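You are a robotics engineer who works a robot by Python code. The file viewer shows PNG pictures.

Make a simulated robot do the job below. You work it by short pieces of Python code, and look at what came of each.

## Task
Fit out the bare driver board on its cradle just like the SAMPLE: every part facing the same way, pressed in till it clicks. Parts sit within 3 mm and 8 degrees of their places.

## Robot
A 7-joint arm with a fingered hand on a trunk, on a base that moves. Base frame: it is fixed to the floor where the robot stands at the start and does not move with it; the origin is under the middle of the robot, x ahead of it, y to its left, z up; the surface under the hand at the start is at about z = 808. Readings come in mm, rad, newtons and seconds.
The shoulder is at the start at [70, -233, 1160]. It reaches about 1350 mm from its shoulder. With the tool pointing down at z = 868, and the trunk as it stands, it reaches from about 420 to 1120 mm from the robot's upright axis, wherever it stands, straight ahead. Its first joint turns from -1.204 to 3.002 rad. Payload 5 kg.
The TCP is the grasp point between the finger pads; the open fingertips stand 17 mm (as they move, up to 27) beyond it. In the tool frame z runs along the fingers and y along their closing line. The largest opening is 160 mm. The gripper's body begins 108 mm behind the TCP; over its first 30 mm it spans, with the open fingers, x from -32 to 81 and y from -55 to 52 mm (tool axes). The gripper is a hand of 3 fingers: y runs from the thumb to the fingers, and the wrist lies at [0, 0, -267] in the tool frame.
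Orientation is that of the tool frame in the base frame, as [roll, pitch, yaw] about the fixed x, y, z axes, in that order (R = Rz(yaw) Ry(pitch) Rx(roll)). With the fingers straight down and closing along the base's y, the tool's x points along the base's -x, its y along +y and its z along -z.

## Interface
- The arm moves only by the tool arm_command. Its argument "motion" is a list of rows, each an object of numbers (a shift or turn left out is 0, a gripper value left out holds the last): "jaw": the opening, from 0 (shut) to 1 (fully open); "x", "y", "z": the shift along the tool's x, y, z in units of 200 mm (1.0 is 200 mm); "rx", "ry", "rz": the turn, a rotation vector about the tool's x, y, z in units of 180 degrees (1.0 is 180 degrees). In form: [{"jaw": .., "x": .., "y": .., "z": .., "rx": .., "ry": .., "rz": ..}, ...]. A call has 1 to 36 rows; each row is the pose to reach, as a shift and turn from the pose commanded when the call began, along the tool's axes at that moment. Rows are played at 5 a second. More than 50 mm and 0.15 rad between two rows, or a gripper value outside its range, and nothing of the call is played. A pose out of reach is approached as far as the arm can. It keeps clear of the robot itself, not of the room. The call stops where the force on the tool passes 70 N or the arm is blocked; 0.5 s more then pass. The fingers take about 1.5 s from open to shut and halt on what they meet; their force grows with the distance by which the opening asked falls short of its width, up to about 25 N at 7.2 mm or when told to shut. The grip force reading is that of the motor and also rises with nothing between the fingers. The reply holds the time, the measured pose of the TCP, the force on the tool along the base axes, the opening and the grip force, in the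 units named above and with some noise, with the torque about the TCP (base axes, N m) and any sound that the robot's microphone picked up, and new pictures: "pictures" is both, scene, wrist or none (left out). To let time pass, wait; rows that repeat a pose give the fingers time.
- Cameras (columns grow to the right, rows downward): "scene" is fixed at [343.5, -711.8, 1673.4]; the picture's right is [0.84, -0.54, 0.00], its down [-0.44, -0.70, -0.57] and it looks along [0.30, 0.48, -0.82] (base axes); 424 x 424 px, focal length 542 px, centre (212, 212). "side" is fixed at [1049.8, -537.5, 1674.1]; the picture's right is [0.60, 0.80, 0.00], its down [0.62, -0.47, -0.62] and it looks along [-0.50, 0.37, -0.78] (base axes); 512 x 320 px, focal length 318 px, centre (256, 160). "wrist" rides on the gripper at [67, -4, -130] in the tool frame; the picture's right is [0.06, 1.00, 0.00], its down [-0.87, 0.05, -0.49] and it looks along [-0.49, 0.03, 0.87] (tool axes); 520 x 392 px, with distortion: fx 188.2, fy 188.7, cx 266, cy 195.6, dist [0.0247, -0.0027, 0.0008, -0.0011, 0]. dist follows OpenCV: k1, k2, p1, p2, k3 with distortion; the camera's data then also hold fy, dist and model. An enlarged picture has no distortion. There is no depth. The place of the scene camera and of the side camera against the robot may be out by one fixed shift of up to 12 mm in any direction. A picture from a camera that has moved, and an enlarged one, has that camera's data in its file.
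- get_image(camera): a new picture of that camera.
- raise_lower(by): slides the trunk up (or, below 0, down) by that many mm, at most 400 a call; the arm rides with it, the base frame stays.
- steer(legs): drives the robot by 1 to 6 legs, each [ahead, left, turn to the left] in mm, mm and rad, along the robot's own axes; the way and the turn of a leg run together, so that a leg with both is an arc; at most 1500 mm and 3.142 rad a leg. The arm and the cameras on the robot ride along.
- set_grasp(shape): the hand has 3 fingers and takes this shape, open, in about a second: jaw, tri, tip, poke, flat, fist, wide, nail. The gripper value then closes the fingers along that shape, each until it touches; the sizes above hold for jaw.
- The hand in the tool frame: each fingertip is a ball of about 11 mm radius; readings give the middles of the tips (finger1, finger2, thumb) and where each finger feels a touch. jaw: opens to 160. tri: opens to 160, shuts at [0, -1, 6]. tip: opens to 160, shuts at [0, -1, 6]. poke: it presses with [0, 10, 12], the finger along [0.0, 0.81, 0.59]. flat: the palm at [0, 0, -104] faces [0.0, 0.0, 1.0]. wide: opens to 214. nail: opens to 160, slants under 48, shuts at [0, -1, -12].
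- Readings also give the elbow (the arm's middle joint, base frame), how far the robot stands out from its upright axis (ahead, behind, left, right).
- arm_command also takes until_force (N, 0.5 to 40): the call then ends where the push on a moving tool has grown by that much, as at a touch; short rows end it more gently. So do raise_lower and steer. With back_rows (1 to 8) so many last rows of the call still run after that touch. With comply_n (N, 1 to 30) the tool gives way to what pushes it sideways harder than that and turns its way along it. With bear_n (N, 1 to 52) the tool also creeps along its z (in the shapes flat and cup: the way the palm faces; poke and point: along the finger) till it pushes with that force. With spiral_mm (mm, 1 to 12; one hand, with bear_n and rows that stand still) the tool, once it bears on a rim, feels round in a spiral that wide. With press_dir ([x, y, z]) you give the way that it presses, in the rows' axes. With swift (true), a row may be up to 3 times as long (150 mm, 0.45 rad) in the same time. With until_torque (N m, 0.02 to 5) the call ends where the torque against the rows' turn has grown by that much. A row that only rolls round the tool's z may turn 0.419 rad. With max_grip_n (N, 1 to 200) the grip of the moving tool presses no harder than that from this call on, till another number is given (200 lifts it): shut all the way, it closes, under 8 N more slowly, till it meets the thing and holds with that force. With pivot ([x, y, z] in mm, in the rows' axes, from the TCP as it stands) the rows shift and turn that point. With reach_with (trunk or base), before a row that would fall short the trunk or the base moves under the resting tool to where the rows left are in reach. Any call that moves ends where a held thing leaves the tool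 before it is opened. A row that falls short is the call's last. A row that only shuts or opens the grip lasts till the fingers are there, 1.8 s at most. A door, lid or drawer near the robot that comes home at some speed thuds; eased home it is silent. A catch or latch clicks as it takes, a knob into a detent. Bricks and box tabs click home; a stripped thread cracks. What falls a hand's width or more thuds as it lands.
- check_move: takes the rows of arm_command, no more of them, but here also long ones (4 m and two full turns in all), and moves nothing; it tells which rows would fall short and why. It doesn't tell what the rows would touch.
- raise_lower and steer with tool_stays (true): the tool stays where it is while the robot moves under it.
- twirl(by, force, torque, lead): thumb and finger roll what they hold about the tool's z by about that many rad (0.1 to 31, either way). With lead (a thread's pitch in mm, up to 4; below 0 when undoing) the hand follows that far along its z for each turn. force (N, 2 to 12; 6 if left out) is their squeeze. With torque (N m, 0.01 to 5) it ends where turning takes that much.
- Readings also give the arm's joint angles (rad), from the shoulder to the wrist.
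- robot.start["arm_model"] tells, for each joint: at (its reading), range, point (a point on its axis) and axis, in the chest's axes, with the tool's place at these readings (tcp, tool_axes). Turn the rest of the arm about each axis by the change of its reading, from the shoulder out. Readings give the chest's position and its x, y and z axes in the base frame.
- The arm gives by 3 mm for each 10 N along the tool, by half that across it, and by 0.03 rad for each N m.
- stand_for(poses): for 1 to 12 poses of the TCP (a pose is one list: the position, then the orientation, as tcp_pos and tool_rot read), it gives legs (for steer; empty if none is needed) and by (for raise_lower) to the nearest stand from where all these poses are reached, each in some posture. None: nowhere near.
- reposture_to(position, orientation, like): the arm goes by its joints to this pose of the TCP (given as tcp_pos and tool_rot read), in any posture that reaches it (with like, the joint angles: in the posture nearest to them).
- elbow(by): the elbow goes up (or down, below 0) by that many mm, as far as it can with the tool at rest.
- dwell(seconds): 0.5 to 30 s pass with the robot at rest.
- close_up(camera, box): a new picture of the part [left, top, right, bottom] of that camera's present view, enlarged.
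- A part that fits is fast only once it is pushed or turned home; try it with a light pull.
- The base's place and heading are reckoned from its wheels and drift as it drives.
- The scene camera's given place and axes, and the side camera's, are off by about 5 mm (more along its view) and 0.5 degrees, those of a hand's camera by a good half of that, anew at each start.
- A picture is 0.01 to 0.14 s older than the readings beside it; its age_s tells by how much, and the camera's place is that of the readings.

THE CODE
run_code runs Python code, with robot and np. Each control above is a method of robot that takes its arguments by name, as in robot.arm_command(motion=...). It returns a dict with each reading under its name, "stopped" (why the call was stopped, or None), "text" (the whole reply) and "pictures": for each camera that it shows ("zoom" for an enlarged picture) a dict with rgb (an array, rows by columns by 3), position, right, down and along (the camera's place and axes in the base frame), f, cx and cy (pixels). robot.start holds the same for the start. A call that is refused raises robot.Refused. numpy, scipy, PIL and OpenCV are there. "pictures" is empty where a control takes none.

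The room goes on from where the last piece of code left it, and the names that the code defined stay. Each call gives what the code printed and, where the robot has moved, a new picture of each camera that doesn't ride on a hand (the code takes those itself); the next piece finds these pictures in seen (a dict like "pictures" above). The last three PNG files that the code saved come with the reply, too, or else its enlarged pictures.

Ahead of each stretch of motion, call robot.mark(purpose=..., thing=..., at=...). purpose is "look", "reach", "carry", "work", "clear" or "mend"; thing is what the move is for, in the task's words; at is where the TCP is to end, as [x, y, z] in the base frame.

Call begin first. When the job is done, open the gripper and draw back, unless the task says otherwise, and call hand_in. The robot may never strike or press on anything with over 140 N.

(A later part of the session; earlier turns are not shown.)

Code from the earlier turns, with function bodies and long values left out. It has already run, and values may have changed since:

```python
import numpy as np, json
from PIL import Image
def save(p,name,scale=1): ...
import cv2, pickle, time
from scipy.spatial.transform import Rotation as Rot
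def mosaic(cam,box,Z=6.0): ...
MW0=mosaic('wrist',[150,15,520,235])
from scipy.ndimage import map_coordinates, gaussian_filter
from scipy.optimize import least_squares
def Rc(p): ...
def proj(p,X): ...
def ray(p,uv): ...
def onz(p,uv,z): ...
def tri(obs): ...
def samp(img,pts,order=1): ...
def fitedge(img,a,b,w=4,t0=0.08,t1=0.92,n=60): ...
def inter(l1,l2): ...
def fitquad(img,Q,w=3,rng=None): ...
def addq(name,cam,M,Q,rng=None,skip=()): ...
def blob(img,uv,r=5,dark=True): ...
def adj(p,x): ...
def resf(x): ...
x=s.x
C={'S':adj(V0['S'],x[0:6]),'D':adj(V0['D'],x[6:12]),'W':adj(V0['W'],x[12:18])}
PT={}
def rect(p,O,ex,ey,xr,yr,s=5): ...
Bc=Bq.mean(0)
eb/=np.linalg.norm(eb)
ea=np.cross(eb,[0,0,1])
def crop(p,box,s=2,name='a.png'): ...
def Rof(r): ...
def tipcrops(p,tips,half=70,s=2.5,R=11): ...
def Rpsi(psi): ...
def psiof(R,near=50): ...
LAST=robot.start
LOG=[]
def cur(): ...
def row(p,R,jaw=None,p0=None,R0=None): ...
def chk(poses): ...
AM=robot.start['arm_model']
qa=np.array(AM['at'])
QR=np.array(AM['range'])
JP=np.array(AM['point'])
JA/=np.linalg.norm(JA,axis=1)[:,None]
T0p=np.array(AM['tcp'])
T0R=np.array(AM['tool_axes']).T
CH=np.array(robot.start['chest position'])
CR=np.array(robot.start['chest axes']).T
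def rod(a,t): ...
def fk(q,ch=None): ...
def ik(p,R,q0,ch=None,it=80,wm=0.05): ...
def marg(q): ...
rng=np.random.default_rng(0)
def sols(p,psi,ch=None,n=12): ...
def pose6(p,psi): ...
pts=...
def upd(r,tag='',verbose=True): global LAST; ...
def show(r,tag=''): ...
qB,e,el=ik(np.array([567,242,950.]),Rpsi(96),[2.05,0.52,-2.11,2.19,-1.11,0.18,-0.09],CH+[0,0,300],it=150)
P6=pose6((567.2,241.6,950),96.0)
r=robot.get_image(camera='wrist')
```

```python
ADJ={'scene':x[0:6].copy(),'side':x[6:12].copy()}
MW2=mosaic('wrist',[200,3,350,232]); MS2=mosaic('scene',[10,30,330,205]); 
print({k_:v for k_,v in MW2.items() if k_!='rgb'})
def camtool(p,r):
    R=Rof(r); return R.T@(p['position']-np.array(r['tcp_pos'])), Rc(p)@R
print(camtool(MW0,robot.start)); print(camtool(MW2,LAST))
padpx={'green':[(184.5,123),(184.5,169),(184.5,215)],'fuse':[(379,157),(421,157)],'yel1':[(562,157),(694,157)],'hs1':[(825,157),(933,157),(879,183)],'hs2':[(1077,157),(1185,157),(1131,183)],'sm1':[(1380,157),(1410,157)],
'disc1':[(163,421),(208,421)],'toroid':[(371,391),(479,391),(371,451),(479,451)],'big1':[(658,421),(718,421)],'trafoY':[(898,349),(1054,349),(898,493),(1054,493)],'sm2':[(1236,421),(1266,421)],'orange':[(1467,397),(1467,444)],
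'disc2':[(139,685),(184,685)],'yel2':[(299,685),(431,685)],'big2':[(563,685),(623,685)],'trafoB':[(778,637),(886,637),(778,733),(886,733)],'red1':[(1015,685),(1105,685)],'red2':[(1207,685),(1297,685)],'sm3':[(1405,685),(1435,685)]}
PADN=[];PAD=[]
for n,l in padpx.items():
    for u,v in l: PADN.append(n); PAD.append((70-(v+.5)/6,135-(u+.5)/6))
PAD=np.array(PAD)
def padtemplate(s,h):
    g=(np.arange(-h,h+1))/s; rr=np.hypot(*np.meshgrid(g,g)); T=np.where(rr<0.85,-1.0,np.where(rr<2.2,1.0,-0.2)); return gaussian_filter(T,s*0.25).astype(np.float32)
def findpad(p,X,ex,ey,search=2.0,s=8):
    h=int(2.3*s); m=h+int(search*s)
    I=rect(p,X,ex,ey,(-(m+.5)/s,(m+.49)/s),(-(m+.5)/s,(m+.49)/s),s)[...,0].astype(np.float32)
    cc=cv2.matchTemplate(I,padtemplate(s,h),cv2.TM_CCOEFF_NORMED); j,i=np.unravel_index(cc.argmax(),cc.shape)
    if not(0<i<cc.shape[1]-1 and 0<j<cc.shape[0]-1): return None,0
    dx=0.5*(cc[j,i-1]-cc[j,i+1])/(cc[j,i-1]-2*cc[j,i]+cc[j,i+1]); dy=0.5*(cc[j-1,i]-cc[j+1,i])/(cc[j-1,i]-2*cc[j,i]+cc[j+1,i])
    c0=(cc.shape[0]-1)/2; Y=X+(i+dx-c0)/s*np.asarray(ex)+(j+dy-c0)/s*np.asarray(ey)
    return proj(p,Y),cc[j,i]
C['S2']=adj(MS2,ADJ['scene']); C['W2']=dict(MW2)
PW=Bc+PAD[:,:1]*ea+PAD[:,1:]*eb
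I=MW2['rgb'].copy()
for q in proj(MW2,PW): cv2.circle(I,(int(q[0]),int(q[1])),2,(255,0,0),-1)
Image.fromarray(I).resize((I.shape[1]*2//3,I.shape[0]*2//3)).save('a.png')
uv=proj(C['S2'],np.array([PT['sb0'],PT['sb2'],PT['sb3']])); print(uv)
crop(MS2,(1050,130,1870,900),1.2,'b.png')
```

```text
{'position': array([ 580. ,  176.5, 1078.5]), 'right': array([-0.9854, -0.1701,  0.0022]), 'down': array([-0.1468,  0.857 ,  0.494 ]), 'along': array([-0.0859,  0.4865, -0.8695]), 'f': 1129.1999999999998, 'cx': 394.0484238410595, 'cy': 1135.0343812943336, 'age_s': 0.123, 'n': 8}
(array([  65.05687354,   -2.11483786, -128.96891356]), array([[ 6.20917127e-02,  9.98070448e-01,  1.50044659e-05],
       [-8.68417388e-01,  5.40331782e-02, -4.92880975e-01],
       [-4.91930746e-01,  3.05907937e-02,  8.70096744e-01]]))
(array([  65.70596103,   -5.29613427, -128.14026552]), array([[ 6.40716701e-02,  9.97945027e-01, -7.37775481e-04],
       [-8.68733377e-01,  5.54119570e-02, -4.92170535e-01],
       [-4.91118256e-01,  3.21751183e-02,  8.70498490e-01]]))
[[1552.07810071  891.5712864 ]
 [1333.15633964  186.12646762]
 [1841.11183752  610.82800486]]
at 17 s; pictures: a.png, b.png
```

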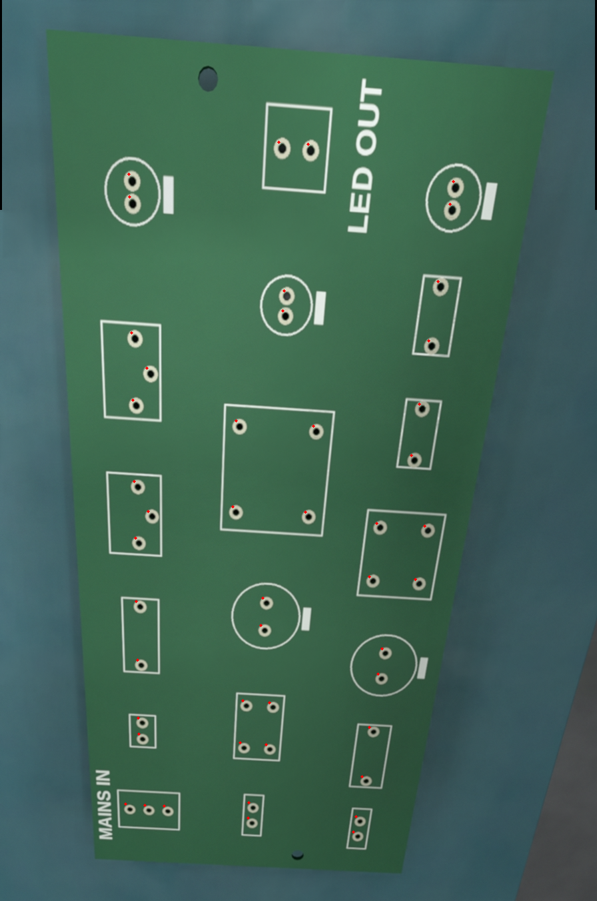

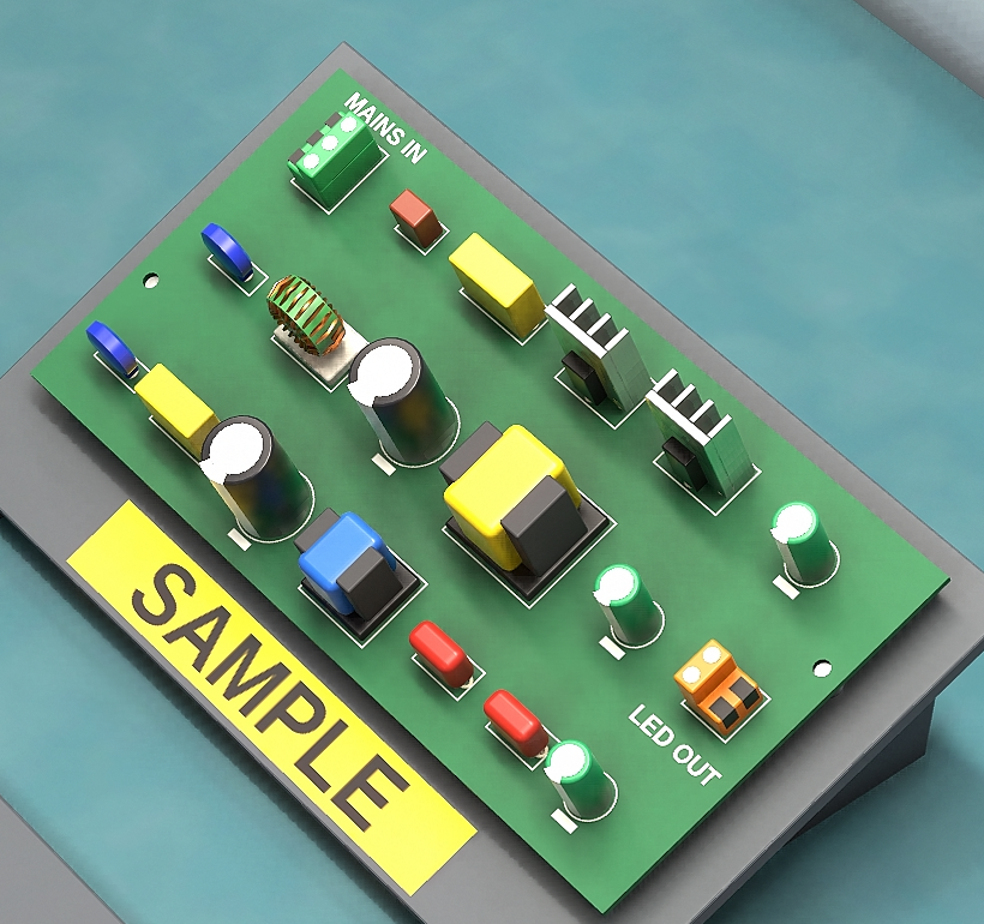

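```python
PO={}
for c in ['D','S2','W2']:
    o=[findpad(C[c],X,ea,eb) for X in PW]; PO[c]=o; print(c,np.round([q[1] for q in o],2).min(),np.mean([q[1] for q in o]))
def pnp(p,X,uv,prior=None):
    def f(x_):
        r=((proj(adj(p,x_),X)-uv)).ravel()
        return np.r_[r,x_[:3]/30,x_[3:]/0.1]
    s=least_squares(f,np.zeros(6),loss='soft_l1',f_scale=0.5,x_scale=[1,1,1,.005,.005,.005]); q=adj(p,s.x); return q,s.x,np.sqrt(np.mean((proj(q,X)-uv)**2))
# pads by the two fixed cameras
P3=np.array([tri([(C['D'],PO['D'][i][0]),(C['S2'],PO['S2'][i][0])])[0] for i in range(len(PAD))])
loc=np.c_[(P3-Bc)@ea,(P3-Bc)@eb,P3[:,2]]
A_=np.c_[np.ones(len(loc)),loc[:,:2]]; cf=np.linalg.lstsq(A_,loc[:,2],rcond=None)[0]; print('plane',cf,np.std(A_@cf-loc[:,2]))
for n in padpx:
    i=[j for j in range(len(PAD)) if PADN[j]==n]; print(n,np.round(loc[i,:2].mean(0),2),np.round(loc[i,:2]-loc[i,:2].mean(0),1).tolist())
q,xx,e=pnp(MW2,P3,np.array([o[0] for o in PO['W2']])); print(xx,e); print(camtool(q,LAST)); print(camtool(C['W'],robot.start))
Q=np.array([(47,30),(553,71),(402,873),(95,858)])*1.5
F=fitquad(MW2['rgb'],Q); Bq2=onz(q,F,cf[0]); print(np.round(np.c_[(Bq2-Bc)@ea,(Bq2-Bc)@eb],2))
for uv in [(208,79),(297,855)]:
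    b_=onz(q,blob(MW2['rgb'][...,1:2],np.array(uv)*1.5,22 if uv[1]<100 else 11),cf[0]); print((b_-Bc)@ea,(b_-Bc)@eb)
```

```text
D 0.82 0.9306679
S2 0.8 0.89068085
W2 0.0 0.644726554129986
plane [ 8.23657541e+02  1.32137351e-03 -8.30217090e-04] 0.024380163256537198
green [ 41.81 104.01] [[7.7, 0.0], [-0.0, -0.0], [-7.6, -0.0]]
fuse [43.84 68.06] [[0.0, 3.5], [-0.0, -3.5]]
yel1 [43.84 30.06] [[-0.0, 10.9], [0.0, -10.9]]
hs1 [ 42.39 -11.87] [[1.5, 9.0], [1.5, -9.0], [-3.0, 0.0]]
hs2 [ 42.38 -53.85] [[1.5, 9.0], [1.5, -9.0], [-3.0, 0.0]]
sm1 [ 43.89 -97.84] [[0.0, 2.5], [-0.0, -2.5]]
disc1 [ -0.16 104.05] [[-0.0, 3.7], [0.0, -3.7]]
toroid [-0.14 64.07] [[5.0, 9.0], [5.0, -9.0], [-5.0, 9.0], [-5.0, -9.0]]
big1 [-0.14 20.1 ] [[0.0, 5.0], [-0.0, -5.0]]
trafoY [ -0.12 -27.88] [[12.0, 13.0], [12.0, -13.0], [-12.0, 13.0], [-12.0, -13.0]]
sm2 [ -0.1  -73.86] [[-0.0, 2.5], [0.0, -2.5]]
orange [-8.0000e-02 -1.0983e+02] [[3.8, -0.0], [-3.8, 0.0]]
disc2 [-44.16 107.96] [[0.0, 3.8], [-0.0, -3.8]]
yel2 [-44.13  74.03] [[-0.0, 10.9], [0.0, -10.9]]
big2 [-44.11  36.05] [[0.0, 5.0], [-0.0, -5.0]]
trafoB [-44.11  -3.91] [[8.0, 9.0], [8.0, -9.0], [-8.0, 9.0], [-8.0, -9.0]]
red1 [-44.09 -41.91] [[-0.0, 7.4], [0.0, -7.4]]
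red2 [-44.08 -73.86] [[-0.0, 7.4], [0.0, -7.4]]
sm3 [ -44.06 -101.83] [[-0.0, 2.5], [0.0, -2.5]]
Traceback (most recent call last):
  File "code16", line 16, in <module>
    q,xx,e=pnp(MW2,P3,np.array([o[0] for o in PO['W2']])); print(xx,e); print(camtool(q,LAST)); print(camtool(C['W'],robot.start))
                      ~~~~~~~~^^^^^^^^^^^^^^^^^^^^^^^^^^
ValueError: setting an array element with a sequence. The requested array has an inhomogeneous shape after 1 dimensions. The detected shape was (47,) + inhomogeneous part.
at 17 s; pictures: none, as the robot has not moved
```

```python
SEAT={'green':(42,104),'fuse':(44,68),'yel1':(44,30),'hs1':(44,-12),'hs2':(44,-54),'sm1':(44,-98),'disc1':(0,104),'toroid':(0,64),'big1':(0,20),'trafoY':(0,-28),'sm2':(0,-74),'orange':(0,-110),
'disc2':(-44,108),'yel2':(-44,74),'big2':(-44,36),'trafoB':(-44,-4),'red1':(-44,-42),'red2':(-44,-74),'sm3':(-44,-102)}
two=lambda d:[(0,d),(0,-d)]; four=lambda a,b:[(a,b),(a,-b),(-a,b),(-a,-b)]; hsn=[(0,9),(0,-9),(-4.5,0)]
LEG={'green':[(7.62,0),(0,0),(-7.62,0)],'fuse':two(3.5),'yel1':two(11),'hs1':hsn,'hs2':hsn,'sm1':two(2.5),'disc1':two(3.75),'toroid':four(5,9),'big1':two(5),'trafoY':four(12,13),'sm2':two(2.5),'orange':[(3.81,0),(-3.81,0)],
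'disc2':two(3.75),'yel2':two(11),'big2':two(5),'trafoB':four(8,9),'red1':two(7.5),'red2':two(7.5),'sm3':two(2.5)}
PAD=np.array([np.add(SEAT[n],l) for n in padpx for l in LEG[n]]); PAD3=np.c_[PAD,np.zeros(len(PAD))]
def kabsch(A,B):
    a,b=A.mean(0),B.mean(0); u,s,vt=np.linalg.svd((B-b).T@(A-a)); R=u@np.diag([1,1,np.linalg.det(u@vt)])@vt; return R,b-R@a
BR,Bt=kabsch(PAD3,P3); print(Bt,np.degrees(np.arctan2(BR[1,0],BR[0,0])),BR[:,2],np.abs(PAD3@BR.T+Bt-P3).max(0))
def padfit(p,BR,Bt,idx=None,thr=0.72,search=(2.5,1.2),verbose=True):
    X=PAD3@BR.T+Bt; q=p; H,W=p['rgb'].shape[:2]
    for se in search:
        I_=[];U=[]
        for i in (range(len(X)) if idx is None else idx):
            u=proj(q,X[i])
            if not(8<u[0]<W-8 and 8<u[1]<H-8): continue
            uv,sc=findpad(q,X[i],BR[:,0],BR[:,1],se)
            if sc>thr: I_.append(i);U.append(uv)
        q,xx,e=pnp(p,X[I_],np.array(U))
    if verbose: print('pads',len(I_),'rms',round(e,2),np.round(xx,4))
    return q,I_,np.array(U)
q,I_,U=padfit(MW2,BR,Bt); C['W2']=q
print(camtool(q,LAST)); print(camtool(C['W'],robot.start))
Q=np.array([(47,30),(553,71),(402,873),(95,858)])*1.5
F=fitquad(MW2['rgb'],Q); print(np.round((onz(q,F,Bt[2])-Bt)@BR,2))
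for uv in [(208,79),(297,855)]:
    print((onz(q,blob(MW2['rgb'][...,1:2],np.array(uv)*1.5,22 if uv[1]<100 else 11),Bt[2])-Bt)@BR)
ims=[rect(q,Bt+BR@[a_,b_,0],BR[:,0],BR[:,1],(-8,8),(-8,8),15) for a_,b_ in [(24,-123),(-20,123),(0,-110),(44,68)]]
ims+= [rect(C['S2'],Bt+BR@[a_,b_,0],BR[:,0],BR[:,1],(-8,8),(-8,8),15) for a_,b_ in [(-65,-130),(24,-123)]]
Image.fromarray(np.hstack(ims)).save('a.png')
```

```text
[567.1205247  241.70208925 823.65730298] 6.037250972479898 [-1.40124193e-03  6.87008385e-04  9.99998782e-01] [0.03903288 0.13913871 0.06947178]
pads 47 rms 0.13 [ 0.6644 -0.1684  0.0277 -0.0053 -0.0024 -0.0041]
(array([  65.94414585,   -5.93871864, -128.16941591]), array([[ 5.99469609e-02,  9.98201263e-01,  7.74995532e-04],
       [-8.71671831e-01,  5.27265314e-02, -4.87245453e-01],
       [-4.86409889e-01,  2.85333424e-02,  8.73264718e-01]]))
(array([  65.238709  ,   -2.51473352, -129.44393837]), array([[ 5.91272176e-02,  9.98250281e-01, -5.89773873e-04],
       [-8.70525004e-01,  5.12727718e-02, -4.89445932e-01],
       [-4.88559300e-01,  2.94529890e-02,  8.72033446e-01]]))
[[ 6.4970e+01 -1.3002e+02 -1.9000e-01]
 [-6.4910e+01 -1.2997e+02 -2.0000e-02]
 [-6.4840e+01  1.2965e+02  1.9000e-01]
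 [ 6.4950e+01  1.2980e+02  2.0000e-02]]
[  24.12047276 -123.31075495   -0.13428707]
[-20.13935719 123.92600959   0.12953817]
at 17 s; pictures: a.png
```

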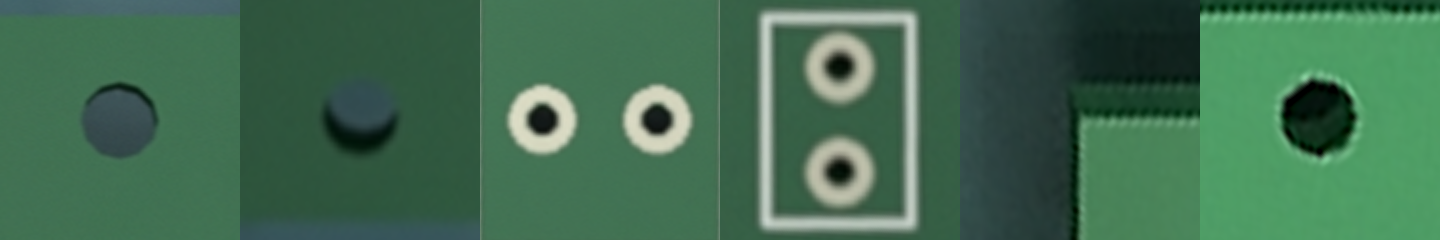

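```python
HC=np.array([67.1,-4.2,-129.8]); HR=Rc(dict(right=[0.0595,0.9982,0],down=[-0.8711,0.052,-0.4883],along=[-0.4875,0.029,0.8727]))
def handpose(q):
    R=Rc(q).T@HR; return q['position']-R@HC,R
def campred(p,ph,Rh):
    q=dict(p); q['position']=ph+Rh@HC; q['right'],q['down'],q['along']=HR@Rh.T; return q
ph,Rh=handpose(C['W2']); print(ph,psiof(Rh),Rh[:,2],ph-cur()[0]); DOFF=ph-cur()[0]
PSI=96.0
def rows_for(wps,jaw=None,jawspan=(0,1),vmax=42,wmax=0.14,acc=0.3,rad=25,end=0.12,Rend=None):
    """wps: [(pos,psi)] in the readings' frame; smooth path with rounded corners and eased ends"""
    p0,R0=cur(); ps0=psiof(R0,PSI)
    W=np.array([np.r_[p0,ps0]]+[np.r_[p,ps] for p,ps in wps],float)
    D=[W[0]]
    for i in range(1,len(W)-1):
        a,b,c=W[i-1],W[i],W[i+1]; la=np.linalg.norm((b-a)[:3]); lc=np.linalg.norm((c-b)[:3])
        ri=rad[i-1] if isinstance(rad,(list,tuple)) else (rad,rad)
        A=b+(a-b)*min(0.5,ri[0]/max(la,1e-6)); Cc=b+(c-b)*min(0.5,ri[1]/max(lc,1e-6))
        for t in np.linspace(0,1,20): D.append((1-t)**2*A+2*t*(1-t)*b+t*t*Cc)
    D.append(W[-1]); D=np.array(D)
    ds=np.maximum(np.linalg.norm(np.diff(D[:,:3],axis=0),axis=1)/vmax,np.radians(np.abs(np.diff(D[:,3])))/wmax)+1e-9; S=np.r_[0,np.cumsum(ds)]
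    for N in range(1,200):
        i=np.arange(N); v=np.minimum(1,np.minimum((i+0.7)*acc,end+(N-1-i)*acc))
        if v.sum()>=S[-1]: break
    s=np.cumsum(v)/v.sum()*S[-1]
    Q=np.stack([np.interp(s,S,D[:,j]) for j in range(4)],1)
    E0=R0@Rpsi(ps0).T; e0=Rot.from_matrix(E0).as_rotvec(); e1=np.zeros(3) if Rend is None else Rot.from_matrix(Rend@Rpsi(W[-1,3]).T).as_rotvec()
    out=[]
    for j,q_ in enumerate(Q):
        f=s[j]/S[-1]; jw=None
        if jaw is not None:
            g=np.clip(((j+1)/N-jawspan[0])/(jawspan[1]-jawspan[0]),0,1); jw=JAW+(jaw-JAW)*g if g>0 else None
        out.append(row(q_[:3],Rot.from_rotvec(e0*(1-f)+e1*f).as_matrix()@Rpsi(q_[3]),jw,p0,R0))
    return out
JAW=1.0
def go(wps,tag='',jaw=None,call={},extra=0,**kw):
    global PSI,JAW
    rows=rows_for(wps,jaw,**kw); rows+= [dict(rows[-1])]*extra
    assert len(rows)<=36,len(rows)
    r=robot.arm_command(motion=rows,**call); upd(r,f'{tag} n={len(rows)}')
    PSI=psiof(Rof(r),wps[-1][1] if not r['stopped'] else (PSI+wps[-1][1])/2)
    if jaw is not None: JAW=jaw
    return r
tg=Bt+[0,0,0]-DOFF; tg[2]=846
rows=rows_for([(tg,96.04)],jaw=0.9); print(robot.check_move(motion=rows)['text'])
robot.mark(purpose='reach',thing='bare driver board',at=[float(v) for v in tg])
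r=go([(tg,96.04)],'down to board',jaw=0.9,vmax=30); print(r['fingertips'])
r=robot.get_image(camera='wrist'); save(r['pictures']['wrist'],'a.png',1.5)
z=robot.close_up(camera='side',box=[305,75,390,160])['pictures']['zoom']; save(z,'b.png',2)
```

```text
[569.19445788 242.69050632 948.78548677] 96.14354575114845 [-8.70936998e-04  7.22280623e-04 -9.99999360e-01] [ 1.69445788  1.19050632 -1.71451323]
every row is in reach
fingertips at the last pose, as now bent (base frame): [[477.0, 216.0, 839.0], [474.0, 246.0, 839.0], [657.0, 250.0, 841.0]]
[down to board n=7] t=19.0 p=[565.0, 239.6, 845.2] psi=95.7 tilt=[-0.0, -0.002] F=[0.2, 1.3, 1.1] w=144.2 gf=0.0 stop=None ["joints allow a turn about the tool's z of: [2.967, -3.316]"]
[[14.8, 80.1, 8.2], [-14.8, 79.9, 7.8], [-0.1, -76.7, 7.2]]
at 19 s; pictures: scene, side, a.png, b.png
```

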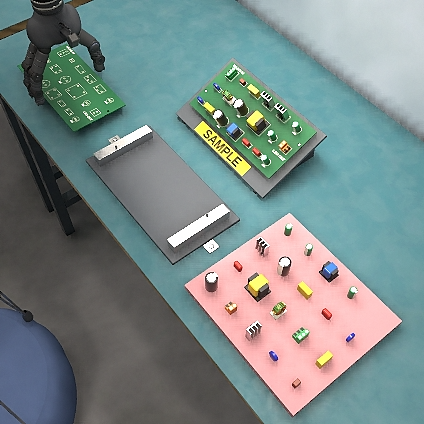

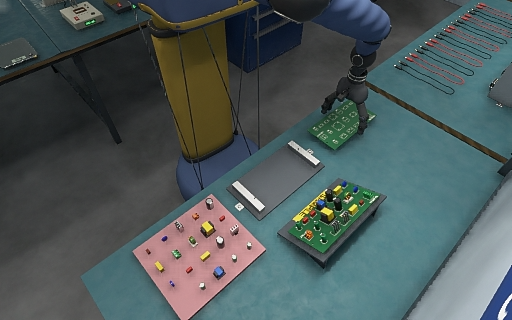

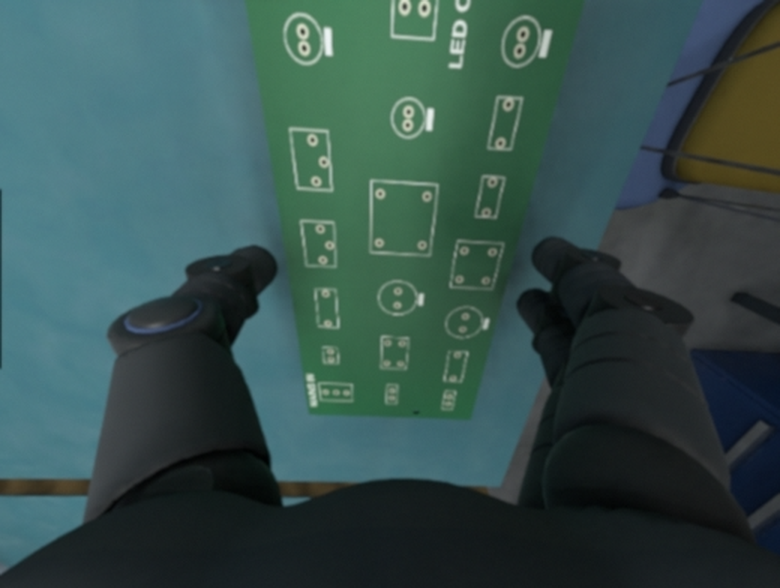

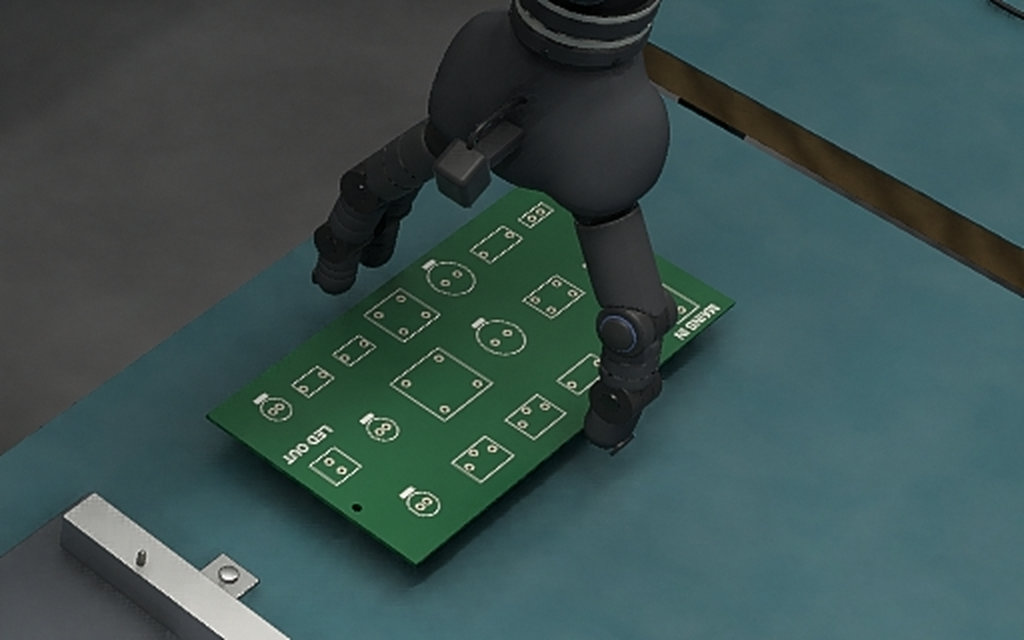

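```python
def wz(box):
    return robot.close_up(camera='wrist',box=[float(b) for b in box])['pictures']['zoom']
z=wz([150,20,400,208]); 
ph,Rh=cur(); q,I_,U=padfit(campred(z,ph+DOFF,Rh),BR,Bt); ph,Rh=handpose(q); print(ph,psiof(Rh),Rh[:,2],ph-cur()[0]); print(camtool(z,LAST)[0])
tw=ph+np.array(LAST['fingertips'])@Rh.T; print(np.round((tw-Bt)@BR,1))
MW3=mosaic('wrist',[130,140,410,230]); MD3=mosaic('side',[310,85,395,138]); MS3=mosaic('scene',[20,50,120,120])
Image.fromarray(np.vstack([tipcrops(p_,tw) for p_ in [adj(MS3,ADJ['scene']),adj(MD3,ADJ['side']),campred(MW3,ph,Rh)]])).save('a.png')
```

```text
pads 26 rms 0.08 [ 2.9940e-01  9.1540e-01  1.2536e+00 -4.5000e-03 -1.5000e-03  4.0000e-04]
[567.16525448 241.11597639 844.42652539] 95.74039835754479 [ 0.00112807 -0.00655071 -0.99997791] [ 2.16525448  1.51597639 -0.77347461]
[  66.62948288   -3.32747792 -129.96899592]
[[-80.2 -15.   12.7]
 [-79.8  14.6  13. ]
 [ 76.7  -0.9  13.5]]
at 19 s; pictures: a.png
```

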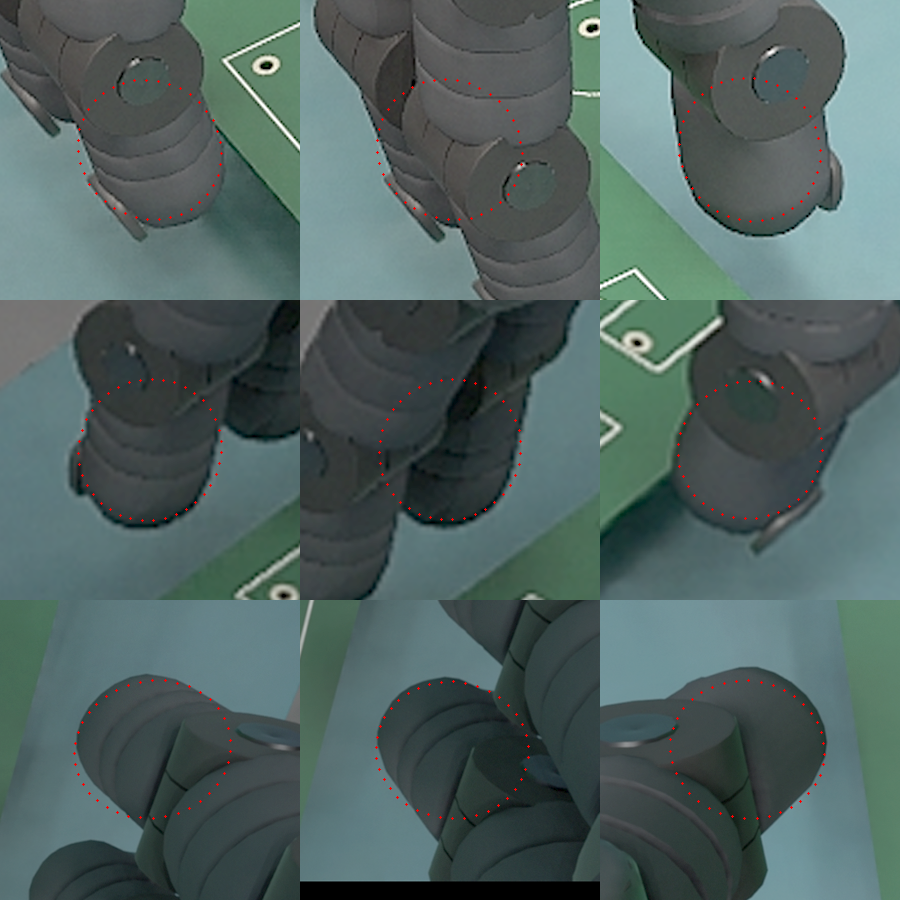

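```python
p0,R0=cur(); tg=p0+BR@[2.2,0.4,-13.6]
robot.mark(purpose='reach',thing='bare driver board',at=[float(v) for v in tg])
Rt=Rot.from_rotvec([0.004,0,0]).as_matrix()@Rpsi(96.04)
rows=[row(p0+BR@[1.6,0.3,-4],Rt),row(p0+BR@[2.2,0.4,-10],Rt),row(tg,Rt),row(tg,Rt),row(tg,Rt,0.0)]
r=upd(robot.arm_command(motion=rows,max_grip_n=15,until_force=6),'grip board'); JAW=0.0; print(r['fingertips']); print(r['text'])
def locate(box=[150,20,400,208],BR_=None,Bt_=None,search=(2.5,1.2)):
    z=wz(box); ph,Rh=cur(); q,I_,U=padfit(campred(z,ph+DOFF,Rh),BR if BR_ is None else BR_,Bt if Bt_ is None else Bt_,search=search); return z,q
DOFF=np.array([2.0,1.4,-1.0])
z,q=locate(); ph,Rh=handpose(q); print(ph,psiof(Rh),Rh[:,2],ph-cur()[0]); print(np.round((ph+np.array(LAST['fingertips'])@Rh.T-Bt)@BR,1))
save(z,'a.png',1.5)
z=robot.close_up(camera='scene',box=[15,40,135,160])['pictures']['zoom']; save(z,'b.png',2)
```

```text
[grip board] t=21.6 p=[566.5, 241.0, 831.8] psi=96.2 tilt=[0.007, 0.004] F=[0.7, 0.1, 0.4] w=125.1 gf=14.8 stop=None ['mean force: [-0.08, -0.04, 0.19]', 'touch: [[15.0, 63.8, 7.9], [-15.0, 64.3, 6.7], [0.8, -66.5, 6.1]]', "joints allow a turn about the tool's z of: [2.967, -3.316]"]
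[[14.7, 70.7, 6.7], [-15.3, 72.1, 6.9], [-0.2, -75.2, 5.3]]
time_s: 21.6
tcp_pos: [566.5, 241.0, 831.8]
tool_rot: [-3.134, 0.003, -1.463]
ft_force: [0.7, 0.1, 0.4]
mean force: [-0.08, -0.04, 0.19]
wrist_torque: [0.02, -0.02, -0.01]
grip_width: 125.1
finger_force: 14.8
shape: jaw
fingertips: [[14.7, 70.7, 6.7], [-15.3, 72.1, 6.9], [-0.2, -75.2, 5.3]]
touch: [[15.0, 63.8, 7.9], [-15.0, 64.3, 6.7], [0.8, -66.5, 6.1]]
joint angles: [1.539, -0.15, -2.126, 1.641, -1.023, -0.079, 0.101]
elbow: [621.0, -117.1, 1417.8]
joints allow a turn about the tool's z of: [2.967, -3.316]
trunk travel left (down, up): [-846.0, 94.0]
robot x, y, heading: [0.8, 0.3, -0.003]
stands out: [701.0, 280.0, 296.0, 313.0]
chest position: [7.5, -1.1, 1455.6]
chest axes: [[1.0, 0.0, -0.0047], [0.0, 1.0, 0.0005], [0.0047, -0.0005, 1.0]]
pads 24 rms 0.1 [-3.0144e+00 -5.7740e-01  3.0230e-01 -2.2000e-03 -5.7000e-03  2.1000e-03]
[566.08850684 241.51374095 830.8965744 ] 96.29733588769 [ 0.01294891  0.00160485 -0.99991487] [-0.41149316  0.51374095 -0.9034256 ]
[[-71.6 -15.1  -0.3]
 [-73.1  14.9  -0.5]
 [ 74.2   0.5   2.8]]
at 22 s; pictures: scene, side, a.png, b.png
```

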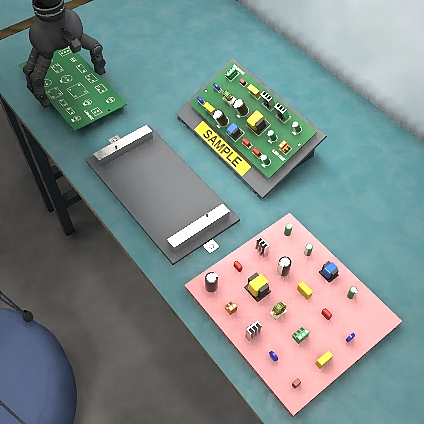

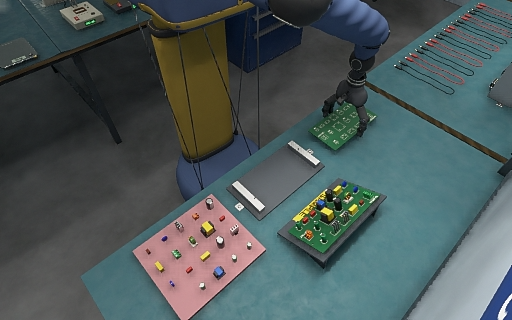

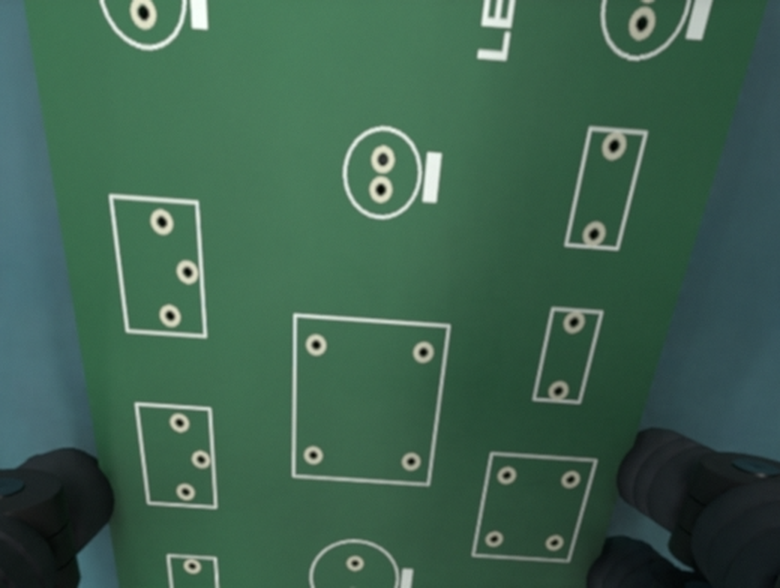

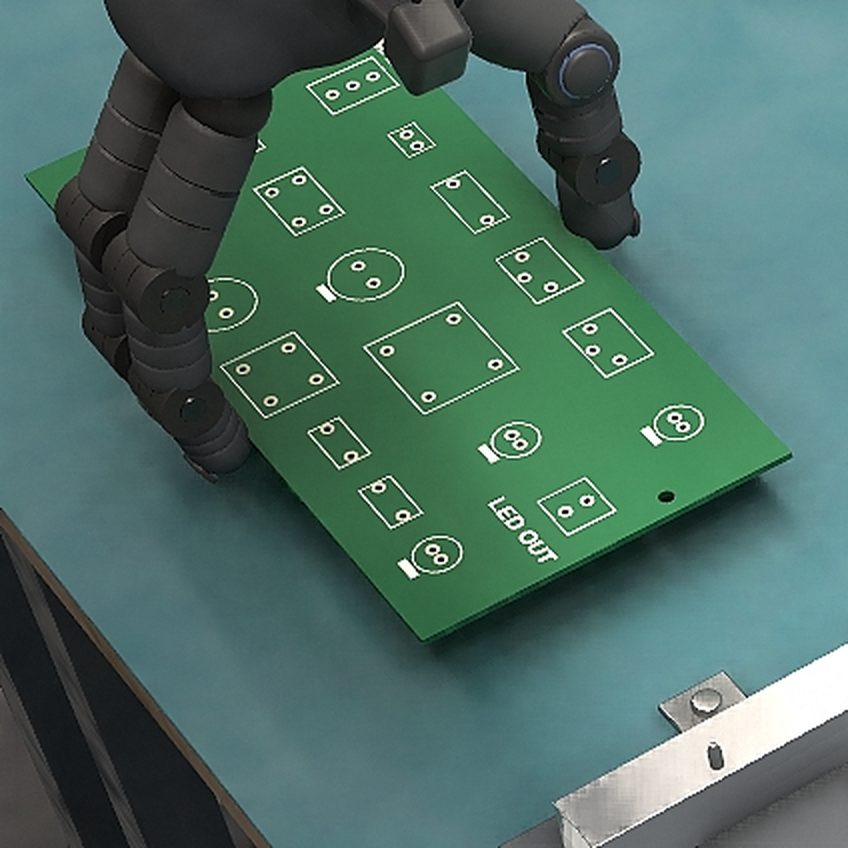

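```python
def boardinhand(q,BR_,Bt_):
    ph,Rh=handpose(q); return Rh.T@BR_,Rh.T@(Bt_-ph)
bR,bt=boardinhand(q,BR,Bt); print(bt,Rot.from_matrix(bR).as_rotvec())
CRq=np.array([PT[f'r{j}{i}'] for j in (1,2) for i in range(4)]); Ct=CRq.mean(0); print('cradle',Ct)
p0,R0=cur()
robot.mark(purpose='carry',thing='bare driver board',at=[602,-107.5,860])
r=go([(p0+[0,0,30],96.04)],'lift board',vmax=9,acc=0.35,end=0.5); print(r['fingertips'],r.get('touch'))
def inhand(box=[150,20,400,208]):
    global bR,bt
    ph,Rh=cur(); z=wz(box); B_R,B_t=Rh@bR,ph+Rh@bt
    q,I_,U=padfit(campred(z,ph,Rh),B_R,B_t); bR,bt=boardinhand(q,B_R,B_t); print('in hand',np.round(bt,2),np.round(Rot.from_matrix(Rpsi(90).T.T@bR).as_rotvec(),4)); return z
z=inhand()
```

```text
[-0.07274387 -0.9519118   7.25232093] [ 2.22006037 -2.21001415  0.01183891]
cradle [ 603.93497399 -106.23091008  827.14026433]
[lift board n=6] t=23.2 p=[567.8, 239.9, 861.9] psi=96.2 tilt=[-0.009, 0.004] F=[1.0, -0.1, -1.8] w=124.4 gf=15.0 stop=None ['touch: [[14.4, 64.3, 7.1], [-14.9, 63.7, 7.0], [0.6, -65.9, 6.9]]', "joints allow a turn about the tool's z of: [2.967, -3.316]"]
[[14.7, 70.7, 6.7], [-15.3, 72.1, 6.9], [-0.2, -75.2, 5.3]] [[14.4, 64.3, 7.1], [-14.9, 63.7, 7.0], [0.6, -65.9, 6.9]]
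pads 24 rms 0.09 [-1.147e+00 -1.102e+00 -5.600e-03  7.500e-03 -6.400e-03 -5.000e-04]
in hand [-0.11 -1.2   7.68] [-0.0078  0.0188 -0.0041]
at 23 s; pictures: scene, side, 163_zoom.png
```

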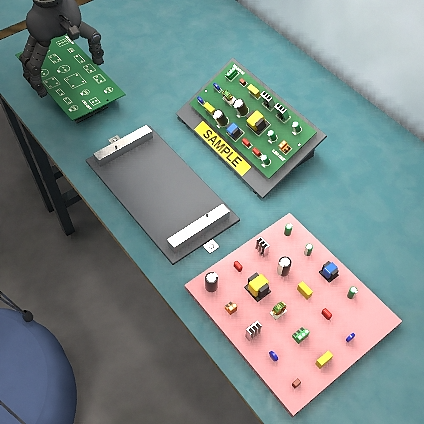

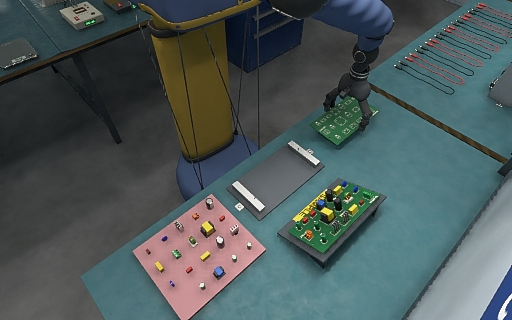

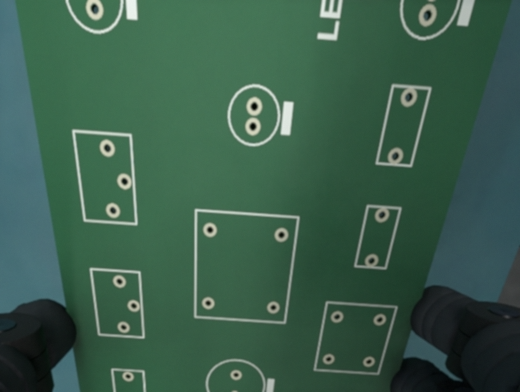

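```python
def Tm(p,R): T=np.eye(4); T[:3,:3]=R; T[:3,3]=p; return T
ms=[Tm(np.array(l[1]['tcp_pos']),Rof(l[1])) for l in LOG[1:]]
tgs=[Tm(np.r_[(Bt-np.array([1.69445788,1.19050632,-1.71451323]))[:2],846],Rpsi(96.04)),Tm(ms[1][:3,3]+BR@[2.2,0.4,-13.6],Rt),Tm(ms[2][:3,3]+[0,0,30],Rpsi(96.04))]
CMD=Tm([567.2,241.6,950],Rpsi(96))
for i in range(3):
    CMD=CMD@np.linalg.inv(ms[i])@tgs[i]; print(np.round(ms[i+1][:3,3]-CMD[:3,3],1),np.round(Rot.from_matrix(ms[i+1][:3,:3]@CMD[:3,:3].T).as_rotvec(),4))
def meas(): return np.array(LAST['tcp_pos'],float),Rof(LAST)
def cur(): return CMD[:3,3].copy(),CMD[:3,:3].copy()
def rowT(o): return Tm(np.array([o.get(a,0) for a in 'xyz'])*200,Rot.from_rotvec(np.array([o.get(a,0) for a in ('rx','ry','rz')])*np.pi).as_matrix())
ERR=[]
def cmd(rows,tag='',**kw):
    global CMD,JAW,PSI
    r=robot.arm_command(motion=rows,**kw); upd(r,f'{tag} n={len(rows)}')
    if r['stopped'] or 'bear_n' in kw or 'comply_n' in kw: CMD=Tm(*meas())
    else:
        CMD=CMD@rowT(rows[-1]); p,R=meas(); e=(p-CMD[:3,3],Rot.from_matrix(R@CMD[:3,:3].T).as_rotvec()); ERR.append(e); print('   track',np.round(e[0],1),np.round(e[1],3))
    for o in rows:
        if 'jaw' in o: JAW=o['jaw']
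    PSI=psiof(CMD[:3,:3],PSI+np.degrees(-rows[-1].get('rz',0)*np.pi)*(1 if not r['stopped'] else 0.5))
    return r
def show(r,tag=''):
    R=Rof(r); known={'stopped','text','time_s','tcp_pos','tool_rot','ft_force','wrist_torque','grip_width','finger_force','shape','fingertips','joint angles','elbow','trunk travel left (down, up)','robot x, y, heading','stands out','chest position','chest axes','pictures','arm_model',"joints allow a turn about the tool's z of"}
    extra=[l for l in r['text'].split('\n') if l.split(':')[0] not in known]
    print(f"[{tag}] t={r['time_s']} p={r['tcp_pos']} psi={psiof(R):.1f} tilt={np.round(R[:2,2],3).tolist()} F={r['ft_force']} w={r['grip_width']} gf={r['finger_force']} stop={r['stopped']} {' | '.join(extra)}")
def go(wps,tag='',jaw=None,call={},extra=0,check=False,**kw):
    rows=rows_for(wps,jaw,**kw); rows+= [dict(rows[-1])]*extra
    assert len(rows)<=36,len(rows)
    if check:
        t=robot.check_move(motion=rows)['text']
        assert t.startswith('every row'),t
    return cmd(rows,tag,**call)
def inhand(box=[150,20,400,208]):
    global bR,bt
    ph,Rh=meas(); z=wz(box); B_R,B_t=Rh@bR,ph+Rh@bt
    q,I_,U=padfit(campred(z,ph,Rh),B_R,B_t); bR,bt=boardinhand(q,B_R,B_t); print('in hand',np.round(bt,2),np.round(Rot.from_matrix(Rpsi(90)@bR).as_rotvec(),4)); return z
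CRot=Rot.from_euler('z',6.04,degrees=True).as_matrix()
Rt=CRot@bR.T; tg=np.r_[Ct[:2],845.5]-Rt@bt-DOFF; print(tg,psiof(Rt))
p0,R0=cur()
robot.mark(purpose='carry',thing='bare driver board',at=[float(v) for v in tg])
r=go([(p0+[3,-30,14],96),(tg+[-4,40,22],psiof(Rt)),(tg,psiof(Rt))],'carry board',vmax=32,acc=0.25,Rend=Rt,check=True)
z=inhand()
r=robot.get_image(camera='wrist'); save(r['pictures']['wrist'],'a.png',1.5)
```

```text
[-0.3 -0.8 -0.3] [-0.0002  0.0022 -0.0035]
[-1.  -0.1 -0.1] [-0.0004 -0.0051 -0.0012]
[ 0.1 -1.1 -0. ] [0.0036 0.004  0.0022]
[ 600.61446565 -107.95059928  854.15581079] 96.2725498428286
[carry board n=15] t=24.7 p=[572.7, 182.5, 877.8] psi=96.2 tilt=[-0.004, 0.003] F=[0.0, -0.9, 0.0] w=92.9 gf=0.1 stop=stopped in row 6: the held thing left the tool; the commanded pose is now the measured one stopped in row 6: the held thing left the tool; the commanded pose is now the measured one
Traceback (most recent call last):
  File "code22", line 36, in inhand
    q,I_,U=padfit(campred(z,ph,Rh),B_R,B_t); bR,bt=boardinhand(q,B_R,B_t); print('in hand',np.round(bt,2),np.round(Rot.from_matrix(Rpsi(90)@bR).as_rotvec(),4)); return z
           ~~~~~~^^^^^^^^^^^^^^^^^^^^^^^^^^
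  File "code17", line 20, in padfit
    q,xx,e=pnp(p,X[I_],np.array(U))
           ~~~^^^^^^^^^^^^^^^^^^^^^
  File "code16", line 9, in pnp
    s=least_squares(f,np.zeros(6),loss='soft_l1',f_scale=0.5,x_scale=[1,1,1,.005,.005,.005]); q=adj(p,s.x); return q,s.x,np.sqrt(np.mean((proj(q,X)-uv)**2))
  File "code16", line 7, in f
    r=((proj(adj(p,x_),X)-uv)).ravel()
        ~~~~~~~~~~~~~~~~~^~~
ValueError: operands could not be broadcast together with shapes (0,2) (0,)
at 25 s; pictures: scene, side, 167_zoom.png
```

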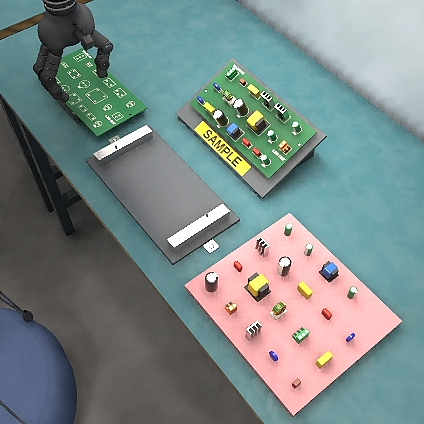

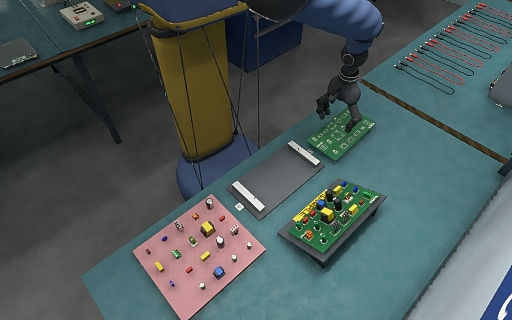

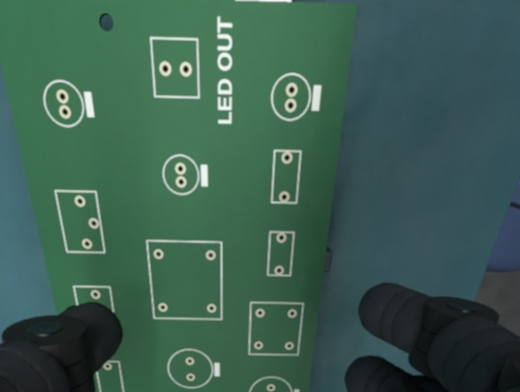

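```python
print(LAST['text'])
MD4=mosaic('side',[285,85,395,170]); MS4=mosaic('scene',[30,40,160,150])
save(MD4,'a.png',1.5); save(MS4,'b.png',1.3)
r=robot.get_image(camera='wrist'); save(r['pictures']['wrist'],'c.png',1.5)
```

```text
time_s: 24.7
tcp_pos: [572.7, 182.5, 877.8]
tool_rot: [3.138, 0.003, -1.462]
ft_force: [0.0, -0.9, 0.0]
wrist_torque: [-0.04, -0.02, 0.0]
grip_width: 92.9
finger_force: 0.1
shape: jaw
fingertips: [[15.1, 54.7, 5.7], [-14.7, 56.1, 6.3], [-0.5, -60.4, 4.5]]
joint angles: [1.606, -0.033, -2.096, 1.778, -1.044, -0.072, 0.103]
elbow: [629.6, -182.2, 1450.9]
joints allow a turn about the tool's z of: [2.967, -3.316]
trunk travel left (down, up): [-846.0, 94.0]
robot x, y, heading: [0.8, 0.3, -0.003]
stands out: [712.0, 280.0, 280.0, 311.0]
chest position: [6.9, 0.4, 1456.0]
chest axes: [[1.0, -0.0004, -0.0047], [0.0004, 1.0, -0.0003], [0.0047, 0.0003, 1.0]]
stopped in row 6: the held thing left the tool; the commanded pose is now the measured one
at 28 s; pictures: a.png, b.png, c.png
```

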